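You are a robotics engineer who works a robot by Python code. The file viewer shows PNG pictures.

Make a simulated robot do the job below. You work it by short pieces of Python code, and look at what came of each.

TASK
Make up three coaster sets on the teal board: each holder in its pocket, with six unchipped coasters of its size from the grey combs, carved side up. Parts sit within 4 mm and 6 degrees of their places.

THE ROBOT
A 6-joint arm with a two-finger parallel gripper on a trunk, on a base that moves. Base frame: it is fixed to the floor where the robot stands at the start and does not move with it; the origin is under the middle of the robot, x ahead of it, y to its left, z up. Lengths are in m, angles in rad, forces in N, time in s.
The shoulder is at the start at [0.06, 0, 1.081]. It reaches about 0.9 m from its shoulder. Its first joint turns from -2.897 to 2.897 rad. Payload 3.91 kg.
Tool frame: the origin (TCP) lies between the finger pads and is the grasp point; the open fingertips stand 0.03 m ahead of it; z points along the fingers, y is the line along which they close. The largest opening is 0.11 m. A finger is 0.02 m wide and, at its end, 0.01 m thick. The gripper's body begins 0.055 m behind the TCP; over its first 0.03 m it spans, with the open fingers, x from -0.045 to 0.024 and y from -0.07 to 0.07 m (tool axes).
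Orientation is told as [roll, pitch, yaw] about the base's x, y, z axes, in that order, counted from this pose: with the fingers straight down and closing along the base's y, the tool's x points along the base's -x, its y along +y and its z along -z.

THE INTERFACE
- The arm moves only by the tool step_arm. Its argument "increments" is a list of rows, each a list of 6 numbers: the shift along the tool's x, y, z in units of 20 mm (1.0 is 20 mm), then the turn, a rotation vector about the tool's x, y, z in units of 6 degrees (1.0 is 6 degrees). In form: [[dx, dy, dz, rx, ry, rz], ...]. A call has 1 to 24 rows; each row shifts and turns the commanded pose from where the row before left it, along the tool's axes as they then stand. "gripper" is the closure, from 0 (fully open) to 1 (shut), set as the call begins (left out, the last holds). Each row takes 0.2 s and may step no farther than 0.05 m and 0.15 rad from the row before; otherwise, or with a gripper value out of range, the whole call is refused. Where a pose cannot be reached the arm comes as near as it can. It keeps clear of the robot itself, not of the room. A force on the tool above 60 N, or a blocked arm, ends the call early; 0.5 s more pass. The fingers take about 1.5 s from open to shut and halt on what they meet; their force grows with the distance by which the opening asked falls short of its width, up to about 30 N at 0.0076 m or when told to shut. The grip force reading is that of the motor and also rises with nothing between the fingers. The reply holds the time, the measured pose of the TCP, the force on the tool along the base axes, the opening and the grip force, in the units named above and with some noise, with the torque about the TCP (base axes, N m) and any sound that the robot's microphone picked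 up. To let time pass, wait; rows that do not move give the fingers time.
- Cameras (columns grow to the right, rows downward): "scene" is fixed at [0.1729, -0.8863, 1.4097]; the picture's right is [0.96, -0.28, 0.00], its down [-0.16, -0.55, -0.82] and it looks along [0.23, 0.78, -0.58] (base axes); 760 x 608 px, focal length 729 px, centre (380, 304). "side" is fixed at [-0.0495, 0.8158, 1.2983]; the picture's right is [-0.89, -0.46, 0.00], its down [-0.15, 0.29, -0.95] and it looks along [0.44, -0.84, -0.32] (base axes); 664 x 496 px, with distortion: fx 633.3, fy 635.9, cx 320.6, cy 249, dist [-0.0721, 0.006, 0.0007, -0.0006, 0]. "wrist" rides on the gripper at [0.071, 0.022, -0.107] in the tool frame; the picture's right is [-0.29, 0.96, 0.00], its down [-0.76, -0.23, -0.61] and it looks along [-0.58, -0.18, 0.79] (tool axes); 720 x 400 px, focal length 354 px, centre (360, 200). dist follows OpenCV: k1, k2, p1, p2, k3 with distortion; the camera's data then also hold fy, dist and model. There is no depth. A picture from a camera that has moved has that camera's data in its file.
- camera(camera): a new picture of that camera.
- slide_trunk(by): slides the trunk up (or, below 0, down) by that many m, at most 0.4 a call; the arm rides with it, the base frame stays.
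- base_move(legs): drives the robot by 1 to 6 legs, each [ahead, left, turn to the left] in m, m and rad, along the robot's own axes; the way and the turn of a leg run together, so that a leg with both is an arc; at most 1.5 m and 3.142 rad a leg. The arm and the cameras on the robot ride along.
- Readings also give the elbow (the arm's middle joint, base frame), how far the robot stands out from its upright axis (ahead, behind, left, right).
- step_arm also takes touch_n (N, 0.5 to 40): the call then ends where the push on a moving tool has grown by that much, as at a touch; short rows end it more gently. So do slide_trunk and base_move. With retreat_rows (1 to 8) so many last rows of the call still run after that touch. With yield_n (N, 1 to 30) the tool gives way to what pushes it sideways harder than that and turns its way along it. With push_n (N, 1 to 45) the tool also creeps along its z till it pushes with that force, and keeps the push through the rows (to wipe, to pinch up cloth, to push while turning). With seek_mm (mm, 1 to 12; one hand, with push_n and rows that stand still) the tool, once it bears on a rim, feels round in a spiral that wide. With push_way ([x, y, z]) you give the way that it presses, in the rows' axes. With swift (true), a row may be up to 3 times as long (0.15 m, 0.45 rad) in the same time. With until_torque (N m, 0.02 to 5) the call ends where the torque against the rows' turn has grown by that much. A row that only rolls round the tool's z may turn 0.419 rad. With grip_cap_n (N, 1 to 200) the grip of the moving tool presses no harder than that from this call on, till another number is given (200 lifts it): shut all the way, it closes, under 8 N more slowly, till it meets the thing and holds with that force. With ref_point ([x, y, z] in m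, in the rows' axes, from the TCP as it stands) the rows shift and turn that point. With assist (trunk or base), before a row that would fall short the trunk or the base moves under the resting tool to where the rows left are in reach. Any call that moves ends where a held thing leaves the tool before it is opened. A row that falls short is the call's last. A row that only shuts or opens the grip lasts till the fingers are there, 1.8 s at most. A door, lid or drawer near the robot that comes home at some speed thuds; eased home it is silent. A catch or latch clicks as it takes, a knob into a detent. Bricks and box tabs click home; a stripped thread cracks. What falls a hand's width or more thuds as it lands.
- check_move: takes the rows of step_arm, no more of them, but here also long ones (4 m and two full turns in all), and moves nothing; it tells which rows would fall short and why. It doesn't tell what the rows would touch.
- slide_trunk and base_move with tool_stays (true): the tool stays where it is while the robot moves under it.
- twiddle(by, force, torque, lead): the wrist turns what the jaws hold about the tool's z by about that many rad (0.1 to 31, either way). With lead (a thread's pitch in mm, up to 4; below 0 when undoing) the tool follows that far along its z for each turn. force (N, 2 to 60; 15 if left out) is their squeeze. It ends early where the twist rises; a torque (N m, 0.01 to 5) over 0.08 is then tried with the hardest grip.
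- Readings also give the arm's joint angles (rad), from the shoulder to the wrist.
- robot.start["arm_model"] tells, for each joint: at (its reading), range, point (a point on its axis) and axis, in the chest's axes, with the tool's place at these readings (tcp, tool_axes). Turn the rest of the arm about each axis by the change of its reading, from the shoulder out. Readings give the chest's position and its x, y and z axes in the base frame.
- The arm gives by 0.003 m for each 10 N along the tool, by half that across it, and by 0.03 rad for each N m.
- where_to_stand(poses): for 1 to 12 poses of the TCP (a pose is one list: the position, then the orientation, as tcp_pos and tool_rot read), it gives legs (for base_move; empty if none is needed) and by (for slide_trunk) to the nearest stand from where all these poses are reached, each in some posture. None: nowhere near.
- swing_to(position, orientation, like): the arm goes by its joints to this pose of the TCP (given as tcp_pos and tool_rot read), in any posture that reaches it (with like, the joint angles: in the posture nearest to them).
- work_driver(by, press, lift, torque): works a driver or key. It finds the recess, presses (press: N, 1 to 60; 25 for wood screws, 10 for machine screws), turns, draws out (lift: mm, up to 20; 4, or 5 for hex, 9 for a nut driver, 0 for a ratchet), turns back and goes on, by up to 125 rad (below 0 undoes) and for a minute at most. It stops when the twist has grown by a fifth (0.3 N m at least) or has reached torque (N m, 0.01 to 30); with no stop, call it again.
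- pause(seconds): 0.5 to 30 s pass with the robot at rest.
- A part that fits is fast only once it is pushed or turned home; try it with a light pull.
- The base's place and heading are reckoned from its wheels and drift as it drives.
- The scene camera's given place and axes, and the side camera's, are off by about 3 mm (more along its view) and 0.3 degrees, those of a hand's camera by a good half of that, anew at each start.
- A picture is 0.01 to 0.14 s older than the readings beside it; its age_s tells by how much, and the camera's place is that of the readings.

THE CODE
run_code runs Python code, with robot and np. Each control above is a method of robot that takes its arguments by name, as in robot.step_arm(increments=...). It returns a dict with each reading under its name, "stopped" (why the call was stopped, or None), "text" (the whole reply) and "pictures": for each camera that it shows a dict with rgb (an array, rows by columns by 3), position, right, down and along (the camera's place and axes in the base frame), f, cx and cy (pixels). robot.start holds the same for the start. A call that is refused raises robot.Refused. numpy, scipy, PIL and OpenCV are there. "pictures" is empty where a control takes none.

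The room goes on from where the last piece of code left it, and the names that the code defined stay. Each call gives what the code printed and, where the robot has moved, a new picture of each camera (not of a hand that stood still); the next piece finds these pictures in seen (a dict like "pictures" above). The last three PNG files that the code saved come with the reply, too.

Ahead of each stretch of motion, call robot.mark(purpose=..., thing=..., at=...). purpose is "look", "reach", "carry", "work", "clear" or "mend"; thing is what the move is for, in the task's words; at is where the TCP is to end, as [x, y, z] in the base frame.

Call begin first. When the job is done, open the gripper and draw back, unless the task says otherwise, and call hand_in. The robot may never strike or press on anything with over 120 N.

Request:
begin()

```text
The code runs in /workdir/runs/start0.
t: 0.0
tcp_pos: [0.194, -0.3838, 1.0417]
tool_rot: [0.003, 0.001, 0.0]
wrist_force: [-0.4, 0.3, 0.8]
ft_torque: [0.02, 0.04, 0.01]
finger_gap: 0.1099
gripper_force: 0.0
joint angles: [1.234, 0.419, 0.0, 1.621, 0.0, 1.1, -1.234]
elbow: [0.0984, -0.1114, 1.4255]
trunk travel left (down, up): [-0.521, 0.069]
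robot x, y, heading: [-0.0035, -0.0016, -0.001]
stands out: [0.296, 0.296, 0.296, 0.454]
chest position: [0.0013, 0.0004, 1.0809]
chest axes: [[1.0, 0.0, 0.0], [0.0, 1.0, 0.0004], [0.0, -0.0004, 1.0]]
at 0 s; pictures: scene, wrist, side
```

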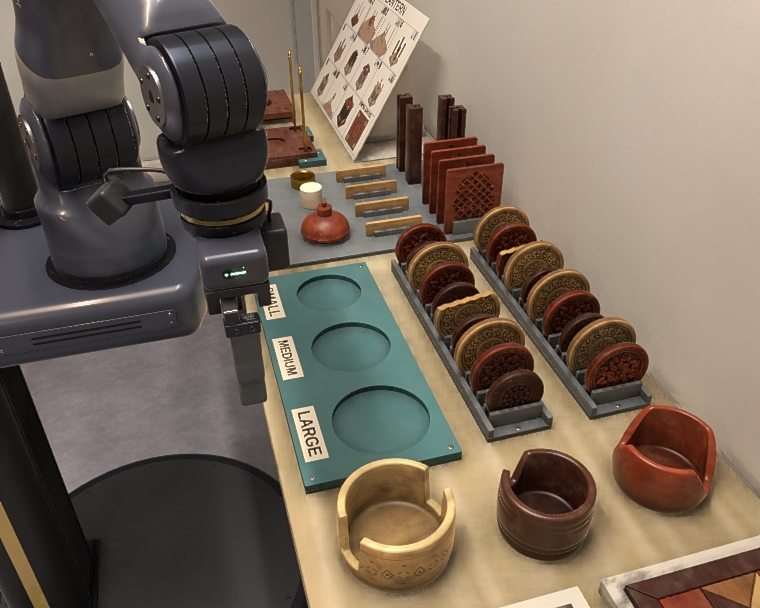

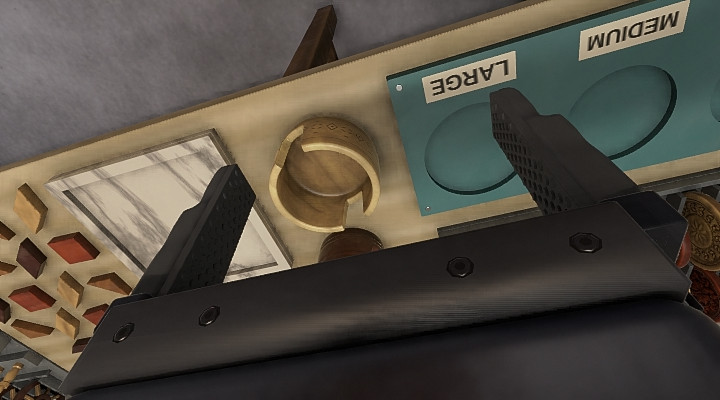

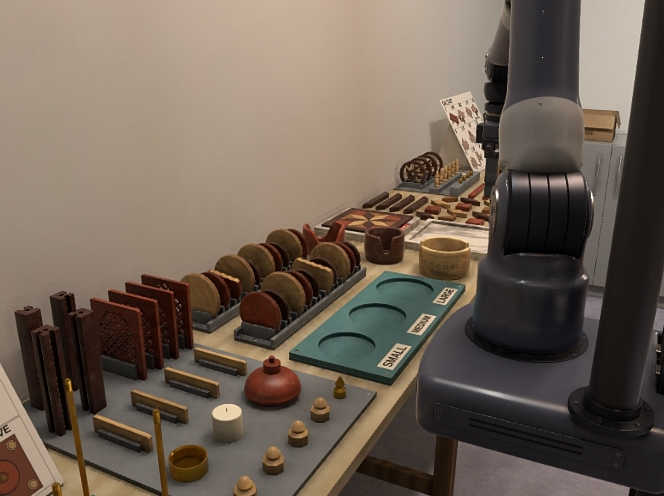

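```python
import numpy as np, cv2, os
from PIL import Image
s=robot.start
for k,v in s.items():
    if k!='pictures': print(k, v)
for k,p in s['pictures'].items():
    print(k,{a:(b if a!='rgb' else b.shape) for a,b in p.items()})
def crop(p,x0,y0,x1,y1,sc,name):
    im=p['rgb'] if isinstance(p,dict) else p
    c=cv2.resize(im[y0:y1,x0:x1],None,fx=sc,fy=sc,interpolation=cv2.INTER_CUBIC)
    Image.fromarray(c).save(name)
    return c
crop(s['pictures']['scene'],380,190,680,450,4,'a.png')
crop(s['pictures']['side'],160,200,480,400,4,'b.png')
crop(s['pictures']['scene'],320,390,740,608,3,'c.png')
print(os.getcwd())
```

```text
stopped None
text t: 0.0
tcp_pos: [0.194, -0.3838, 1.0417]
tool_rot: [0.003, 0.001, 0.0]
wrist_force: [-0.4, 0.3, 0.8]
ft_torque: [0.02, 0.04, 0.01]
finger_gap: 0.1099
gripper_force: 0.0
joint angles: [1.234, 0.419, 0.0, 1.621, 0.0, 1.1, -1.234]
elbow: [0.0984, -0.1114, 1.4255]
trunk travel left (down, up): [-0.521, 0.069]
robot x, y, heading: [-0.0035, -0.0016, -0.001]
stands out: [0.296, 0.296, 0.296, 0.454]
chest position: [0.0013, 0.0004, 1.0809]
chest axes: [[1.0, 0.0, 0.0], [0.0, 1.0, 0.0004], [0.0, -0.0004, 1.0]]
t 0.0
tcp_pos [0.194, -0.3838, 1.0417]
tool_rot [0.003, 0.001, 0.0]
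wrist_force [-0.4, 0.3, 0.8]
ft_torque [0.02, 0.04, 0.01]
finger_gap 0.1099
gripper_force 0.0
joint angles [1.234, 0.419, 0.0, 1.621, 0.0, 1.1, -1.234]
elbow [0.0984, -0.1114, 1.4255]
trunk travel left (down, up) [-0.521, 0.069]
robot x, y, heading [-0.0035, -0.0016, -0.001]
stands out [0.296, 0.296, 0.296, 0.454]
chest position [0.0013, 0.0004, 1.0809]
chest axes [[1.0, 0.0, 0.0], [0.0, 1.0, 0.0004], [0.0, -0.0004, 1.0]]
arm_model {'at': [1.23465, 0.41923, 0.0, 1.62211, 0.0, 1.10026, -1.23465], 'range': [[-2.86234, 2.86234], [-1.46608, 2.05949], [0.0, 0.0], [0.03491, 2.6529], [-2.86234, 2.86234], [-2.00713, 2.00713], [-3.00197, 3.00197]], 'point': [[0.06, 0.0004, -0.1655], [0.06, 0.0004, 0.0002], [0.0747, -0.0415, 0.0999], [0.0998, -0.1135, 0.3449], [0.127, -0.1911, 0.2694], [0.1941, -0.3834, 0.1659], [0.1941, -0.3835, 0.0959]], 'axis': [[0.0, -0.0004, -1.0], [0.944, 0.3298, -0.0001], [0.0, 0.0, 0.0], [0.944, 0.3298, -0.0001], [0.294, -0.8416, -0.4531], [0.944, 0.3299, -0.0002], [-0.0001, -0.0004, -1.0]], 'slides': [False, False, False, False, False, False, False], 'tcp': [0.1941, -0.3835, -0.0391], 'tool_axes': [[-1.0, -0.0001, 0.0001], [-0.0001, 1.0, -0.0004], [-0.0001, -0.0004, -1.0]]}
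scene {'position': array([ 0.1729, -0.8863,  1.4097]), 'right': array([ 0.9601, -0.2797,  0.    ]), 'down': array([-0.1611, -0.5529, -0.8176]), 'along': array([ 0.2287,  0.7849, -0.5759]), 'f': 729.1, 'cx': 380.0, 'cy': 304.0, 'age_s': 0.061, 'rgb': (608, 760, 3)}
wrist {'position': array([ 0.1224, -0.363 ,  1.1479]), 'right': array([ 0.2911,  0.9567, -0.0019]), 'down': array([ 0.7608, -0.2303,  0.6067]), 'along': array([ 0.58  , -0.1781, -0.7949]), 'f': 353.7, 'cx': 360.0, 'cy': 200.0, 'age_s': 0.035, 'rgb': (400, 720, 3)}
side {'position': array([-0.0495,  0.8158,  1.2983]), 'right': array([-0.8863, -0.4631,  0.    ]), 'down': array([-0.1499,  0.2869, -0.9462]), 'along': array([ 0.4382, -0.8386, -0.3237]), 'f': 633.3, 'cx': 320.6, 'cy': 249.0, 'fy': 635.9, 'dist': array([-0.0721,  0.006 ,  0.0007, -0.0006,  0.    ]), 'model': 'radial', 'age_s': 0.1, 'rgb': (496, 664, 3)}
/workdir/runs/start0
at 0 s; pictures: a.png, b.png, c.png
```

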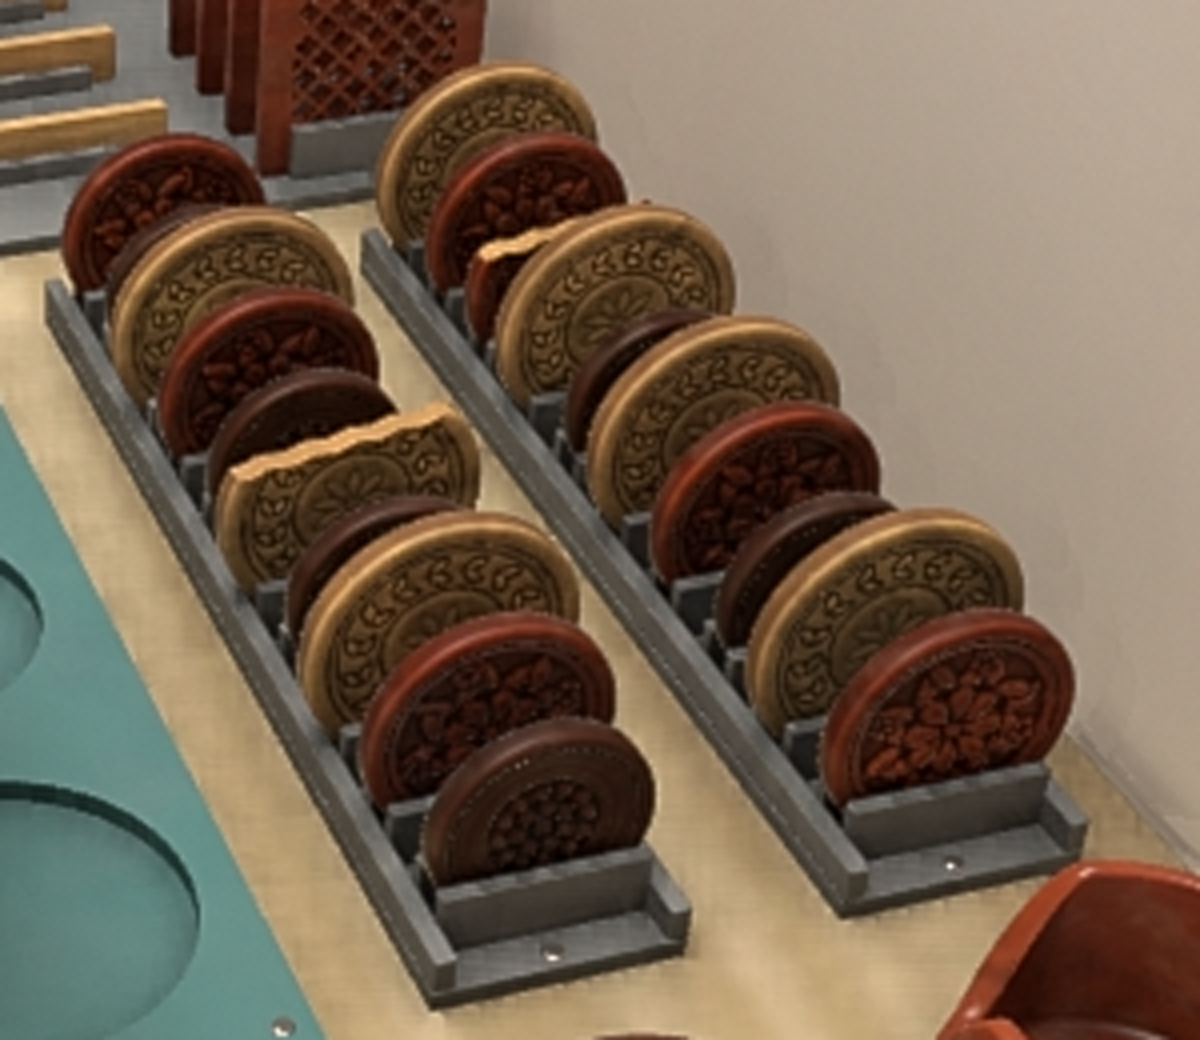

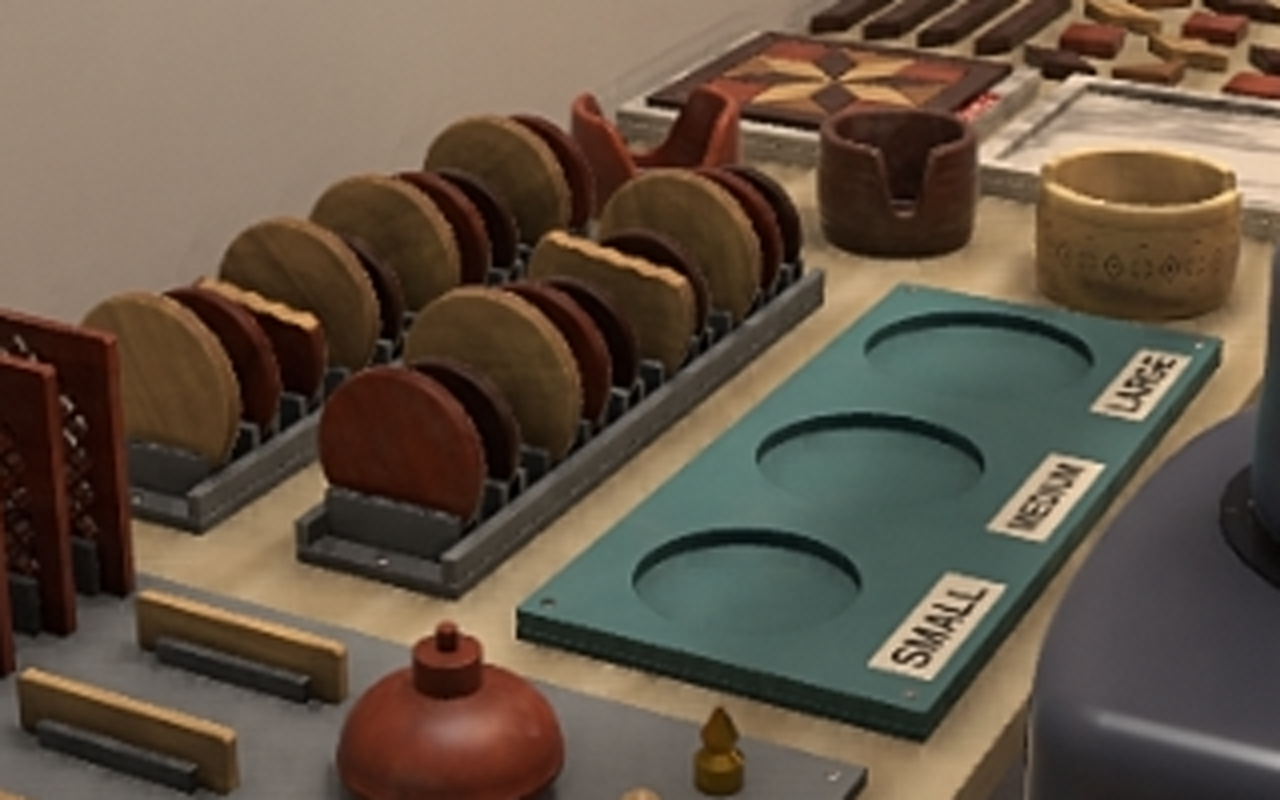

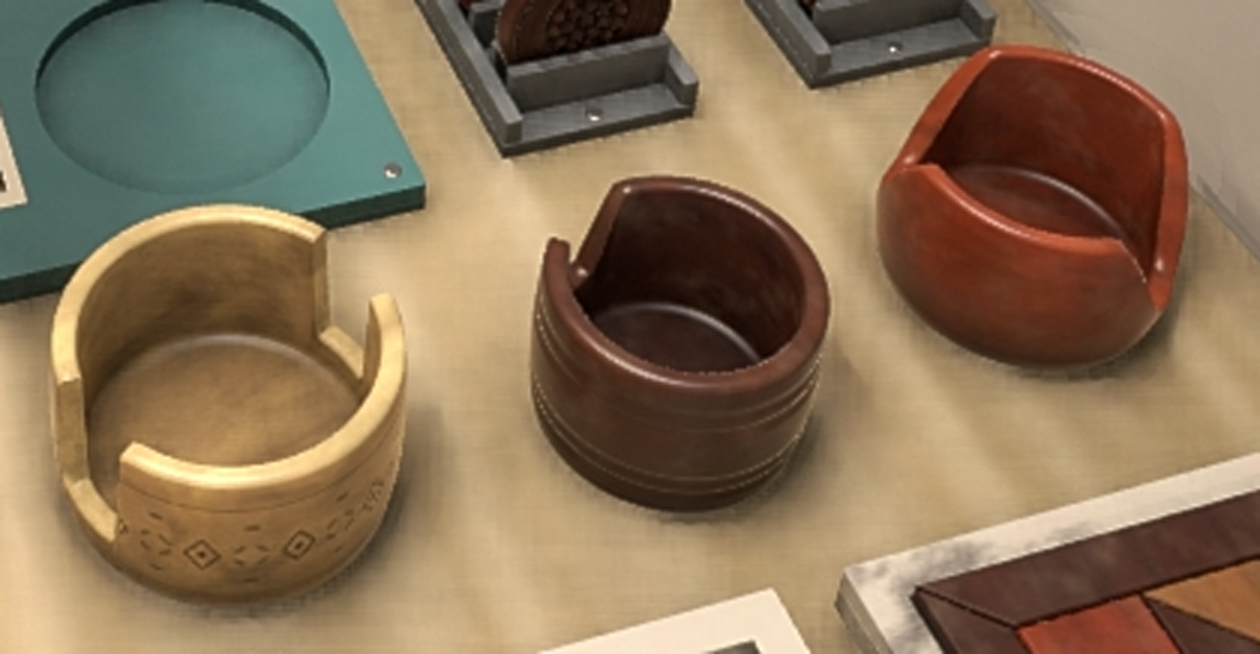

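```python
def avgcam(name,n=8):
    ps=[robot.camera(camera=name)['pictures'][name] for i in range(n)]
    p=dict(ps[-1]); p['rgb']=np.mean([q['rgb'].astype(np.float32) for q in ps],0).round().astype(np.uint8)
    for k in ['position','right','down','along']:
        p[k]=np.mean([q[k] for q in ps],0)
    return p
S0=avgcam('scene'); D0=avgcam('side'); W0=avgcam('wrist')
def gridcrop(p,x0,y0,x1,y1,sc,name,step=10,gamma=1.0,pts=None,grid=True):
    im=p['rgb'] if isinstance(p,dict) else p
    c=cv2.resize(im[y0:y1,x0:x1],None,fx=sc,fy=sc,interpolation=cv2.INTER_CUBIC)
    if gamma!=1: c=(255*(c/255.)**gamma).astype(np.uint8)
    c=np.ascontiguousarray(c)
    if grid:
        for x in range((x0//step+1)*step,x1,step):
            X=int((x-x0+0.5)*sc); cv2.line(c,(X,0),(X,8),(255,255,0),1)
            if x%(2*step)==0: cv2.putText(c,str(x),(X-12,22),cv2.FONT_HERSHEY_SIMPLEX,0.4,(255,255,0),1)
        for y in range((y0//step+1)*step,y1,step):
            Y=int((y-y0+0.5)*sc); cv2.line(c,(0,Y),(8,Y),(255,255,0),1)
            if y%(2*step)==0: cv2.putText(c,str(y),(10,Y+4),cv2.FONT_HERSHEY_SIMPLEX,0.4,(255,255,0),1)
    if pts is not None:
        for P,col in pts:
            for u,v in np.atleast_2d(P):
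                if np.isfinite(u) and abs(u)<5000 and abs(v)<5000:
                    cv2.circle(c,(int(round((u-x0+0.5)*sc)),int(round((v-y0+0.5)*sc))),1,col,-1)
    Image.fromarray(c).save(name)
    return c
gridcrop(S0,250,240,480,500,5,'a.png',gamma=0.8)
gridcrop(D0,280,260,480,395,6,'b.png',gamma=0.8)
gridcrop(W0,250,0,720,270,3,'c.png',gamma=0.8)
```

```text
at 0 s; pictures: a.png, b.png, c.png
```

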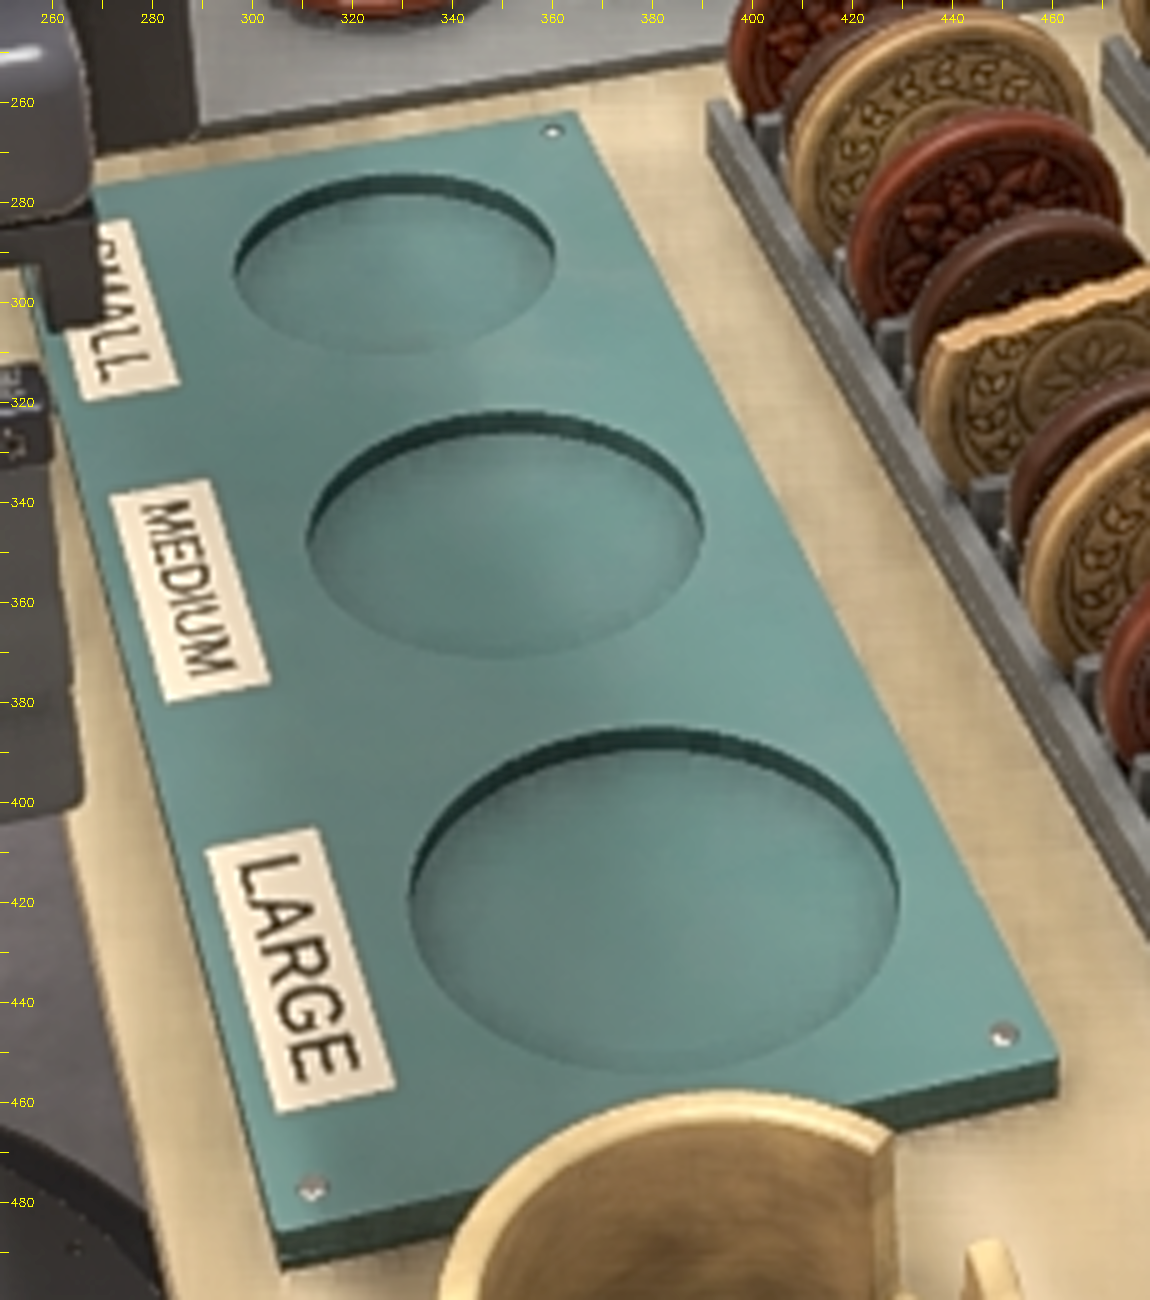

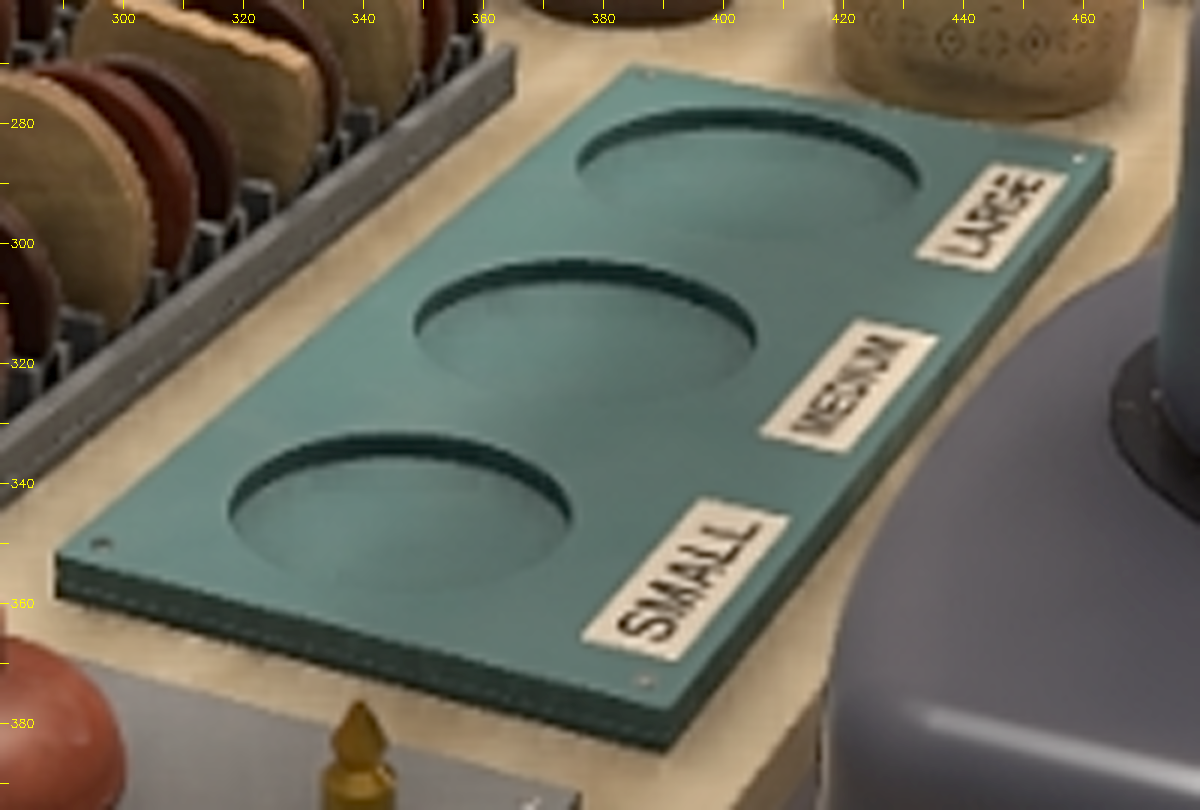

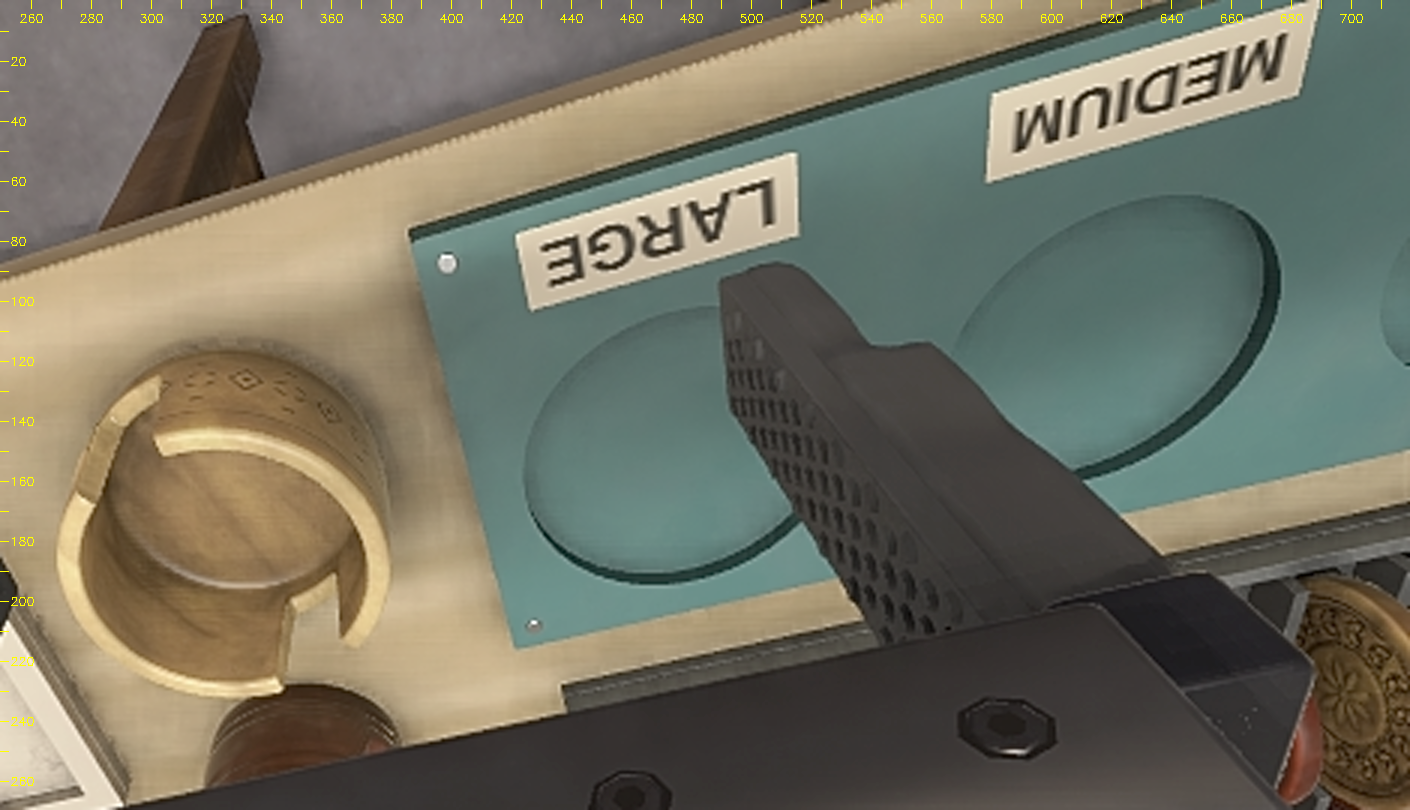

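```python
from scipy.spatial.transform import Rotation as Rot
from scipy.optimize import least_squares
np.set_printoptions(precision=4,suppress=True,linewidth=160)
def camR(p):
    R=np.array([p['right'],p['down'],p['along']]).T
    U,_,Vt=np.linalg.svd(R); return U@Vt
def proj(p,X):
    X=np.atleast_2d(X); c=(X-p['position'])@camR(p)
    x=c[:,0]/c[:,2]; y=c[:,1]/c[:,2]
    if 'dist' in p:
        k1,k2,p1,p2,k3=p['dist']; r2=x*x+y*y; f=1+k1*r2+k2*r2**2+k3*r2**3
        x,y=x*f+2*p1*x*y+p2*(r2+2*x*x), y*f+p1*(r2+2*y*y)+2*p2*x*y
    return np.c_[p['f']*x+p['cx'],p.get('fy',p['f'])*y+p['cy']]
def ray(p,uv):
    uv=np.atleast_2d(np.array(uv,float))
    K=np.array([[p['f'],0,p['cx']],[0,p.get('fy',p['f']),p['cy']],[0,0,1]])
    n=cv2.undistortPoints(uv.reshape(-1,1,2),K,np.array(p.get('dist',np.zeros(5)))).reshape(-1,2)
    d=np.c_[n,np.ones(len(n))]@camR(p).T
    return d/np.linalg.norm(d,axis=1)[:,None]
def onz(p,uv,z):
    d=ray(p,uv); t=(z-p['position'][2])/d[:,2]; return p['position']+d*t[:,None]
def tri(obs):
    A=np.zeros((3,3)); b=np.zeros(3)
    for p,uv in obs:
        d=ray(p,uv)[0]; M=np.eye(3)-np.outer(d,d); A+=M; b+=M@p['position']
    X=np.linalg.solve(A,b)
    return X,[ (proj(p,X)[0]-uv).round(1) for p,uv in obs]
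sc=lambda X,Y:np.array([250+X/5,240+Y/5]); sd=lambda X,Y:np.array([280+X/6,260+Y/6]); wr=lambda X,Y:np.array([250+X/3,Y/3])
OB={
'sS+':dict(S=sc(553,131),D=sd(101,544)),
'sL+':dict(S=sc(1003,1034),D=sd(650,75),W=wr(534,626)),
'sL-':dict(S=sc(313,1188),D=sd(1078,158),W=wr(447,263)),
'cS+':dict(S=sc(578,112),D=sd(55,552)),
'cL+':dict(S=sc(1059,1054),D=sd(631,64),W=wr(516,649)),
'cL-':dict(S=sc(280,1234),D=sd(1113,150),W=wr(410,242)),
'L-+':dict(S=sc(205,848),D=sd(994,271),W=wr(796,153)),
'L++':dict(S=sc(316,827),D=sd(916,260),W=wr(799,235)),
'L+-':dict(S=sc(396,1086),D=sd(994,164),W=wr(531,311)),
'L--':dict(S=sc(277,1113),D=sd(1068,173),W=wr(516,235)),
'M-+':dict(S=sc(109,494),D=sd(843,452)),
'M++':dict(S=sc(208,479),D=sd(759,435),W=wr(1299,95)),
'M+-':dict(S=sc(271,682),D=sd(858,320),W=wr(986,183)),
'M--':dict(S=sc(167,702),D=sd(939,335),W=wr(992,95)),
'S++':dict(S=sc(128,220),D=sd(581,638)),
'S+-':dict(S=sc(180,384),D=sd(701,498)),
'S--':dict(S=sc(84,402),D=sd(790,516)),
}
C0=dict(S=S0,D=D0,W=W0)
for k,o in OB.items():
    print(k,*tri([(C0[c],uv) for c,uv in o.items()]))
print(W0['position'])
```

```text
sS+ [0.4071 0.027  0.8154] [array([-0.7,  0.6]), array([-0.7, -0.5])]
sL+ [ 0.4045 -0.3631  0.8156] [array([-1.8,  1.1]), array([-0.1,  0.3]), array([0.4, 2.1])]
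sL- [ 0.2493 -0.3625  0.8143] [array([-1.7,  1.1]), array([-0.2, -0. ]), array([0.7, 1.7])]
cS+ [0.4169 0.0355 0.815 ] [array([-0.9,  0.8]), array([-0.9, -0.7])]
cL+ [ 0.4148 -0.3719  0.815 ] [array([-1.4,  1.3]), array([0.1, 0.3]), array([0.7, 2. ])]
cL- [ 0.2398 -0.3726  0.8148] [array([-2.1,  0.7]), array([-0.1,  0.2]), array([0.4, 2.5])]
L-+ [ 0.2462 -0.2555  0.8159] [array([-1.6,  1. ]), array([-0.4, -0.1]), array([0.6, 1.6])]
L++ [ 0.2722 -0.2551  0.8149] [array([-2. ,  1.4]), array([-0.7, -0.3]), array([0.6, 1.5])]
L+- [ 0.2722 -0.3403  0.8158] [array([-1.9,  0.9]), array([-0.4,  0.1]), array([0.3, 1.7])]
L-- [ 0.2463 -0.3407  0.8167] [array([-1.6,  0.2]), array([-0. ,  0.3]), array([-0. ,  2.2])]
M-+ [ 0.2475 -0.1147  0.8162] [array([-0.8,  0.4]), array([-0.7, -0.3])]
M++ [ 0.2726 -0.1154  0.8152] [array([-1.7,  1.1]), array([-0.5, -0.1]), array([0.5, 2. ])]
M+- [ 0.2724 -0.201   0.8157] [array([-1.9,  0.8]), array([-0.5,  0. ]), array([0.1, 2.1])]
M-- [ 0.2466 -0.2012  0.816 ] [array([-1.7,  0.6]), array([-0.3,  0.1]), array([0. , 2.3])]
S++ [0.2737 0.0144 0.8154] [array([-1.1,  0.7]), array([-1.1, -0.6])]
S+- [ 0.2739 -0.0712  0.8158] [array([-1.1,  0.7]), array([-1. , -0.5])]
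S-- [ 0.2477 -0.0718  0.816 ] [array([-0.7,  0.4]), array([-0.6, -0.3])]
[ 0.1224 -0.363   1.1479]
at 0 s; pictures: none, as the robot has not moved
```

```python
def adj(p,x):
    q=dict(p); R=camR(p); 
    q['position']=p['position']+R@x[:3]
    R2=R@Rot.from_rotvec(x[3:6]).as_matrix()
    q['right'],q['down'],q['along']=R2.T
    return q
keys=list(OB)
X0=np.array([tri([(C0[c],uv) for c,uv in OB[k].items()])[0] for k in keys])
def res(x):
    cs={c:adj(C0[c],x[6*i:6*i+6]) for i,c in enumerate('SDW')}
    z=x[18]; P=x[19:].reshape(-1,2); r=[]
    for k,pp in zip(keys,P):
        for c,uv in OB[k].items(): r+=list((proj(cs[c],[pp[0],pp[1],z+(0.0005 if k[0] in 'sLMS' else 0)])[0]-uv)/0.35)
    for i,c in enumerate('SDW'):
        f=0.55 if c=='W' else 1
        r+=list(x[6*i:6*i+3]/(np.array([.003,.003,.005])*f)); r+=list(x[6*i+3:6*i+6]/(np.radians(0.3)*f))
    return np.array(r)
sol=least_squares(res,np.r_[np.zeros(18),0.815,X0[:,:2].ravel()],x_scale=0.001)
print(sol.x[:18].reshape(3,6),sol.x[18],np.sqrt(np.mean(sol.fun**2)))
for k,p in zip(keys,sol.x[19:].reshape(-1,2)): print(k,p)
cov=np.linalg.inv(sol.jac.T@sol.jac); print(np.sqrt(np.diag(cov))[18:23])
CX={c:sol.x[6*i:6*i+6] for i,c in enumerate('SDW')}
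S=adj(S0,CX['S']); D=adj(D0,CX['D']); W=adj(W0,CX['W'])
gridcrop(S0,325,445,475,600,8,'a.png',gamma=0.8)
gridcrop(S0,485,395,730,570,6,'b.png',gamma=0.6)
gridcrop(D0,290,210,480,290,8,'c.png',gamma=0.6)
```

```text
[[-0.0006  0.0013  0.0004 -0.0006 -0.0029  0.0022]
 [-0.0009  0.0002  0.0008 -0.0009  0.0013  0.0017]
 [ 0.      0.0002 -0.001  -0.001   0.0011 -0.0013]] 0.8139814711105628 0.6105946407715277
sS+ [0.4047 0.028 ]
sL+ [ 0.4032 -0.3624]
sL- [ 0.2478 -0.3625]
cS+ [0.4145 0.0365]
cL+ [ 0.4133 -0.3713]
cL- [ 0.2384 -0.3723]
L-+ [ 0.2451 -0.2547]
L++ [ 0.2709 -0.2547]
L+- [ 0.2711 -0.3397]
L-- [ 0.2451 -0.3399]
M-+ [ 0.2453 -0.1135]
M++ [ 0.2711 -0.1145]
M+- [ 0.2711 -0.1998]
M-- [ 0.2452 -0.1999]
S++ [0.2715 0.0155]
S+- [ 0.2717 -0.07  ]
S-- [ 0.2455 -0.0707]
[0.0023 0.0022 0.0023 0.0021 0.0018]
at 0 s; pictures: a.png, b.png, c.png
```

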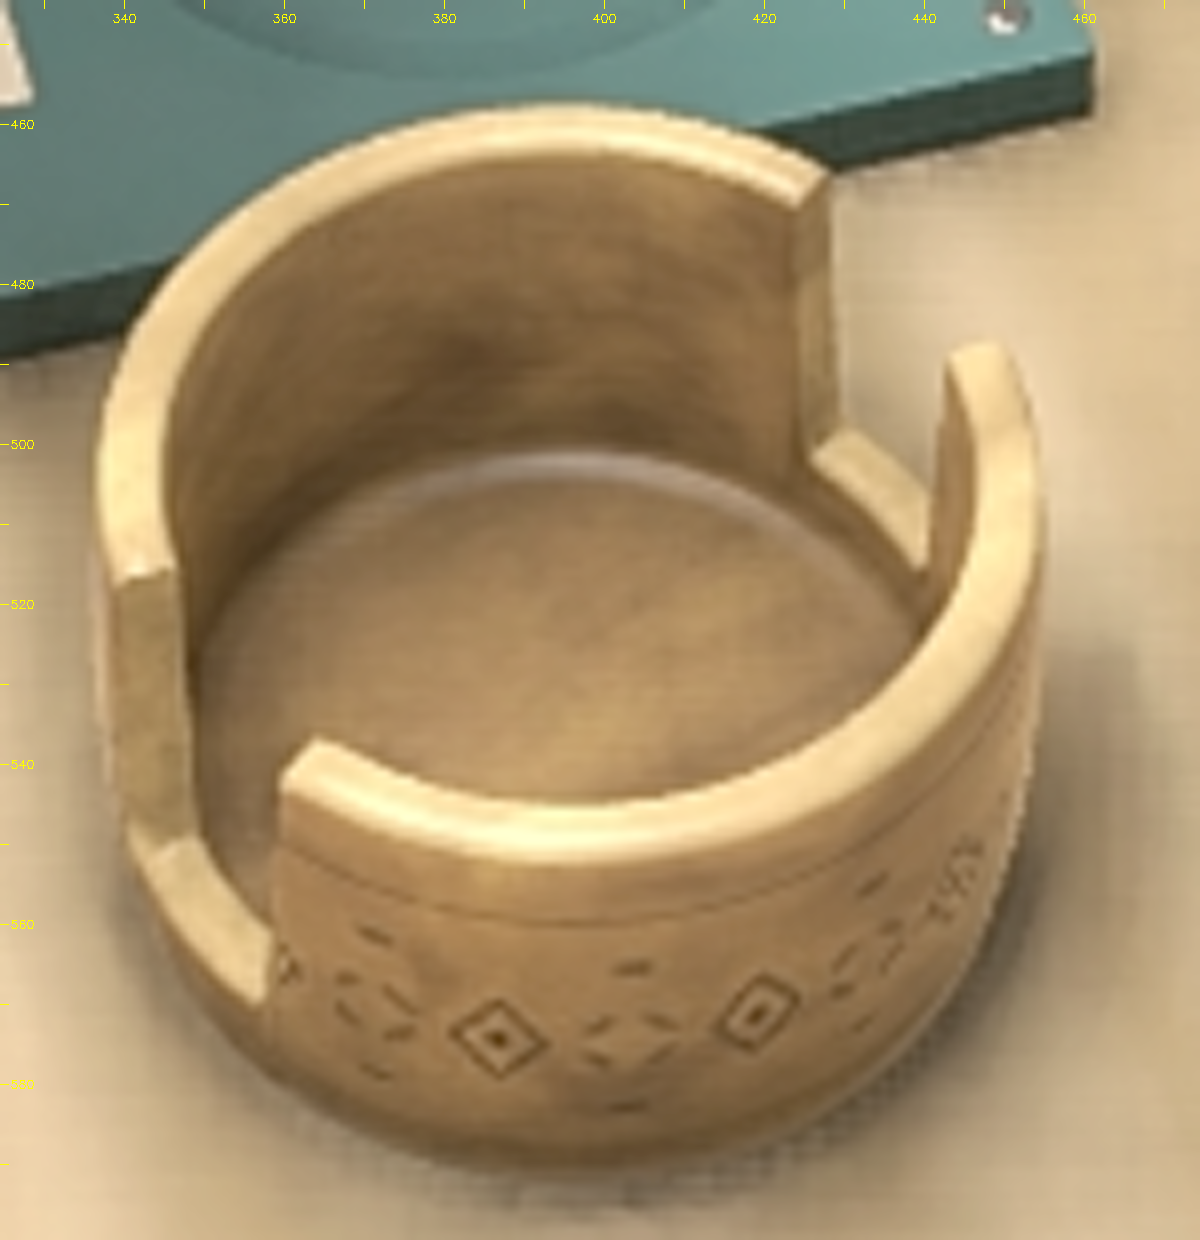

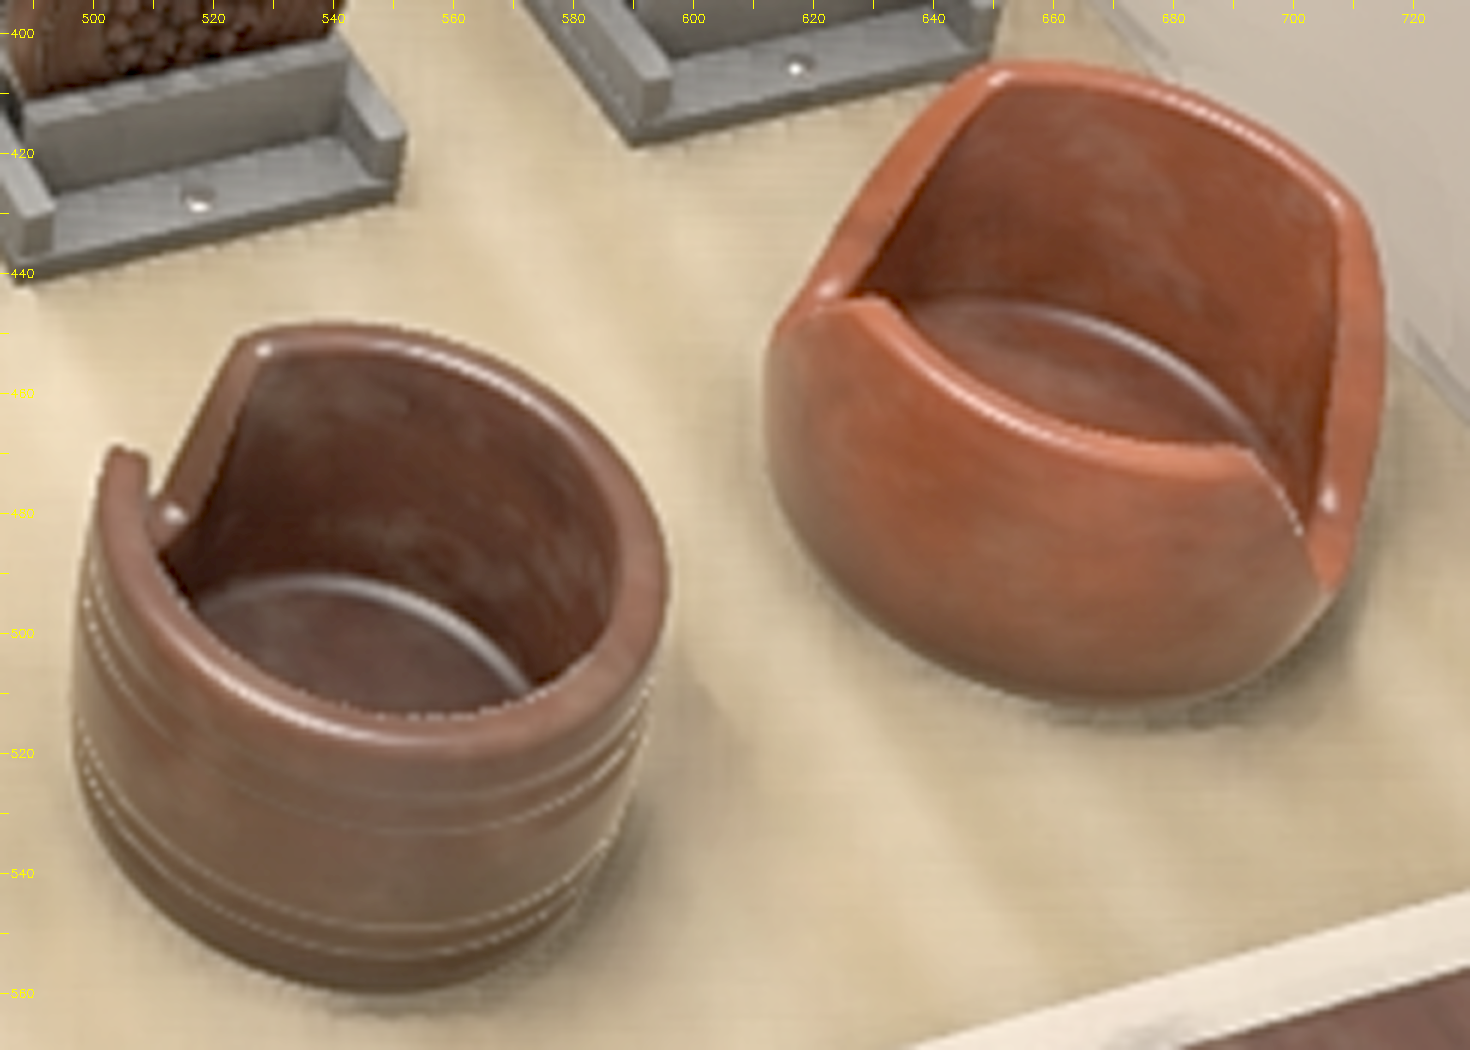

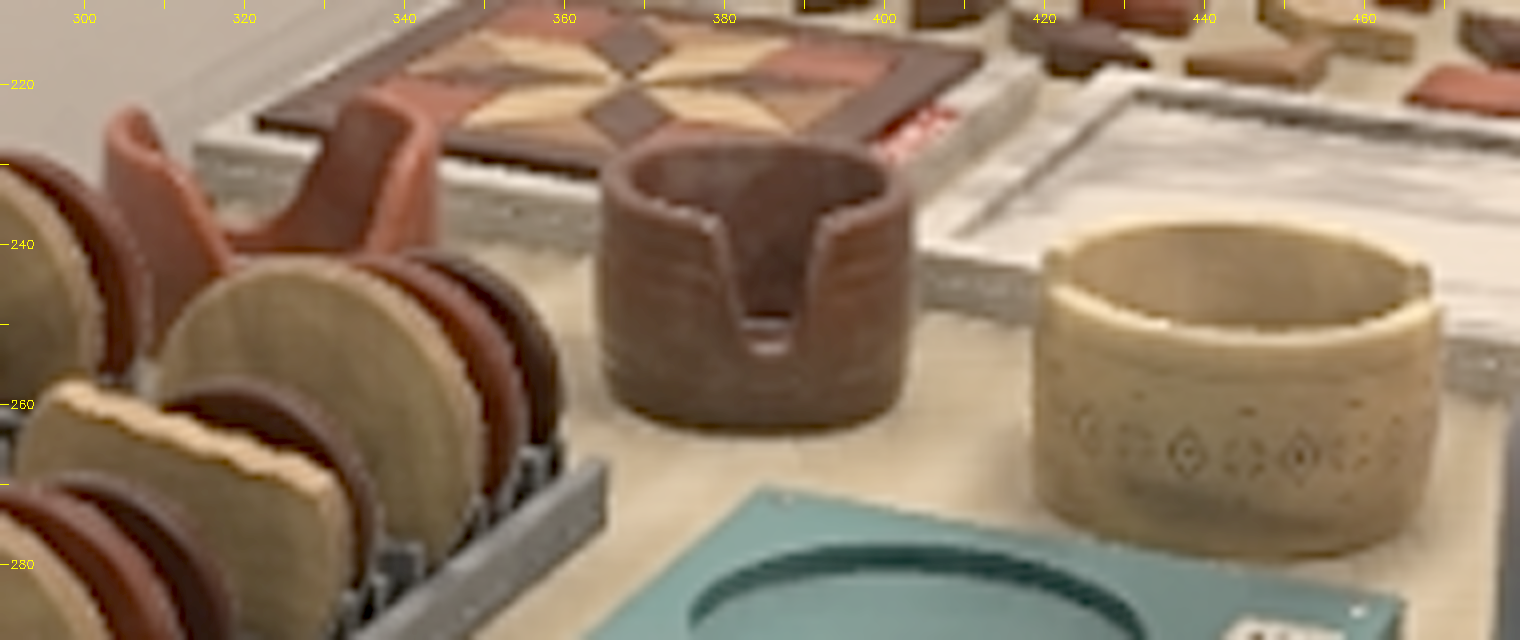

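```python
a=lambda X,Y:np.array([325+X/8,445+Y/8]); b=lambda X,Y:np.array([485+X/6,395+Y/6]); c=lambda X,Y:np.array([290+X/8,210+Y/8])
for n,o in {
'n1 +y top in':[(S,a(175,568)),(W,wr(163,455))],
'n1 +y top out':[(S,a(115,580)),(W,wr(153,433))],
'n1 -y top in':[(S,a(320,738)),(W,wr(95,505))],
'n1 -y top out':[(S,a(283,783)),(W,wr(75,495))],
'n1 -y bot out':[(S,a(263,1003)),(W,wr(108,415))],
'n1 +y bot out':[(S,a(145,858)),(W,wr(160,376))],
'n2 +y top in':[(S,a(797,208)),(W,wr(341,635))],
'n2 +y top out':[(S,a(830,180)),(W,wr(358,648))],
'n2 +y bot in':[(S,a(810,462)),(W,wr(335,573))],
'n2 -y top in':[(S,a(946,360)),(W,wr(280,680))],
'n2 -y bot in':[(S,a(925,570)),(W,wr(287,600))],
'sm +x top':[(S,b(250,340)),(D,c(708,215))],
'sm -x top':[(S,b(125,455)),(D,c(828,213))],
'sm bot':[(S,b(160,535)),(D,c(767,335))],
'md +x+y top':[(S,b(990,70)),(D,c(155,150))],
'md -x+y top':[(S,b(870,305)),(D,c(408,130))],
'md +x-y top':[(S,b(1355,205)),(D,c(135,110))],
'md -x-y top':[(S,b(1240,458)),(D,c(365,95))],
}.items(): print(n,*tri(o))
def fitcirc(P):
    A=np.c_[2*P[:,0],2*P[:,1],np.ones(len(P))]; x=np.linalg.lstsq(A,(P[:,:2]**2).sum(1),rcond=None)[0]
    r=np.sqrt(x[2]+x[0]**2+x[1]**2); return x[:2],round(r,4),np.std(np.linalg.norm(P[:,:2]-x[:2],axis=1)).round(4)
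zb=0.814
print('pocket L',fitcirc(onz(S,[sc(*q) for q in [(408,910),(440,820),(530,750),(650,725),(780,748),(870,820),(900,900),(860,995),(760,1060),(650,1075),(500,1035)]],zb)))
print('pocket M',fitcirc(onz(S,[sc(*q) for q in [(306,545),(335,480),(420,425),(515,409),(610,425),(680,470),(706,525),(670,600),(590,645),(500,658),(380,630)]],zb)))
print('pocket S',fitcirc(onz(S,[sc(*q) for q in [(234,268),(260,220),(330,183),(400,173),(480,184),(535,217),(556,258),(520,315),(400,354),(290,332)]],zb)))
print('bottom edge', tri([(S,sc(1057,1096)),(dict(position=np.array([0.4133,-0.3713,2]),right=np.array([1,0,0.]),down=np.array([0,-1,0.]),along=np.array([0,0,-1.]),f=1000,cx=0,cy=0),np.array([0,0]))]))
for z in [0.860,0.865,0.87]:
  print(z,'L in',fitcirc(onz(S,[a(*q) for q in [(560,155),(400,178),(260,260),(180,380),(165,480),(700,170),(797,208),(320,738),(430,787),(560,804),(700,785),(850,718),(945,610),(975,500),(948,360)]],z)))
  print(z,'L out',fitcirc(onz(S,[a(*q) for q in [(560,101),(400,125),(250,200),(150,315),(98,470),(700,117),(820,170),(285,785),(400,845),(560,865),(750,830),(900,750),(1000,630)]],z)))
```

```text
n1 +y top in [ 0.2625 -0.4595  0.8632] [array([ 0.1, -0.1]), array([-0. , -0.1])]
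n1 +y top out [ 0.255  -0.4594  0.8632] [array([-0.3,  0.2]), array([0.2, 0.4])]
n1 -y top in [ 0.2725 -0.4869  0.8636] [array([ 0.3, -0.3]), array([-0.2, -0.3])]
n1 -y top out [ 0.2671 -0.4914  0.8636] [array([ 0.4, -0.4]), array([-0.3, -0.4])]
n1 -y bot out [ 0.2646 -0.487   0.8179] [array([ 0., -0.]), array([-0., -0.])]
n1 +y bot out [ 0.2562 -0.4641  0.818 ] [array([ 0., -0.]), array([-0., -0.])]
n2 +y top in [ 0.3486 -0.4276  0.8617] [array([-0.4,  0.4]), array([0.3, 0.4])]
n2 +y top out [ 0.3548 -0.4237  0.8617] [array([ 0.2, -0.3]), array([-0.2, -0.3])]
n2 +y bot in [ 0.3512 -0.431   0.8186] [array([ 0.2, -0.3]), array([-0.2, -0.3])]
n2 -y top in [ 0.3592 -0.4546  0.8629] [array([ 0.8, -1. ]), array([-0.6, -1. ])]
n2 -y bot in [ 0.3583 -0.4523  0.8198] [array([-0.3,  0.3]), array([0.2, 0.3])]
sm +x top [ 0.4559 -0.4341  0.8651] [array([ 0.9, -0.8]), array([0.4, 0.3])]
sm -x top [ 0.4261 -0.451   0.8649] [array([ 1.5, -1.2]), array([0.7, 0.5])]
sm bot [ 0.4399 -0.4415  0.8301] [array([ 0.9, -0.8]), array([0.5, 0.3])]
md +x+y top [ 0.6153 -0.4097  0.8656] [array([ 2.8, -3. ]), array([1.3, 1.4])]
md -x+y top [ 0.5591 -0.4577  0.868 ] [array([ 1.7, -1.7]), array([0.8, 0.7])]
md +x-y top [ 0.6525 -0.4586  0.8631] [array([-0.3,  0.4]), array([-0.1, -0.2])]
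md -x-y top [ 0.5977 -0.5029  0.8636] [array([-0.4,  0.4]), array([-0.2, -0.2])]
pocket L (array([ 0.3422, -0.297 ]), np.float64(0.057), np.float64(0.0005))
pocket M (array([ 0.3429, -0.1568]), np.float64(0.0519), np.float64(0.0004))
pocket S (array([ 0.3427, -0.0266]), np.float64(0.0463), np.float64(0.0004))
bottom edge (array([ 0.4134, -0.3713,  0.801 ]), [array([-0.1, -0. ]), array([0.1, 0. ])])
0.86 L in (array([ 0.3112, -0.4549]), np.float64(0.0479), np.float64(0.0003))
0.86 L out (array([ 0.3109, -0.4545]), np.float64(0.0555), np.float64(0.0006))
0.865 L in (array([ 0.3099, -0.4588]), np.float64(0.0475), np.float64(0.0003))
0.865 L out (array([ 0.3097, -0.4585]), np.float64(0.055), np.float64(0.0006))
0.87 L in (array([ 0.3086, -0.4627]), np.float64(0.0471), np.float64(0.0003))
0.87 L out (array([ 0.3084, -0.4624]), np.float64(0.0545), np.float64(0.0006))
at 0 s; pictures: none, as the robot has not moved
```

```python
gridcrop(S0,385,215,565,445,6,'a.png',gamma=0.65)
gridcrop(S0,462,198,660,428,6,'b.png',gamma=0.65)
gridcrop(D0,170,220,375,355,7,'c.png',gamma=0.6)
```

```text
at 0 s; pictures: a.png, b.png, c.png
```

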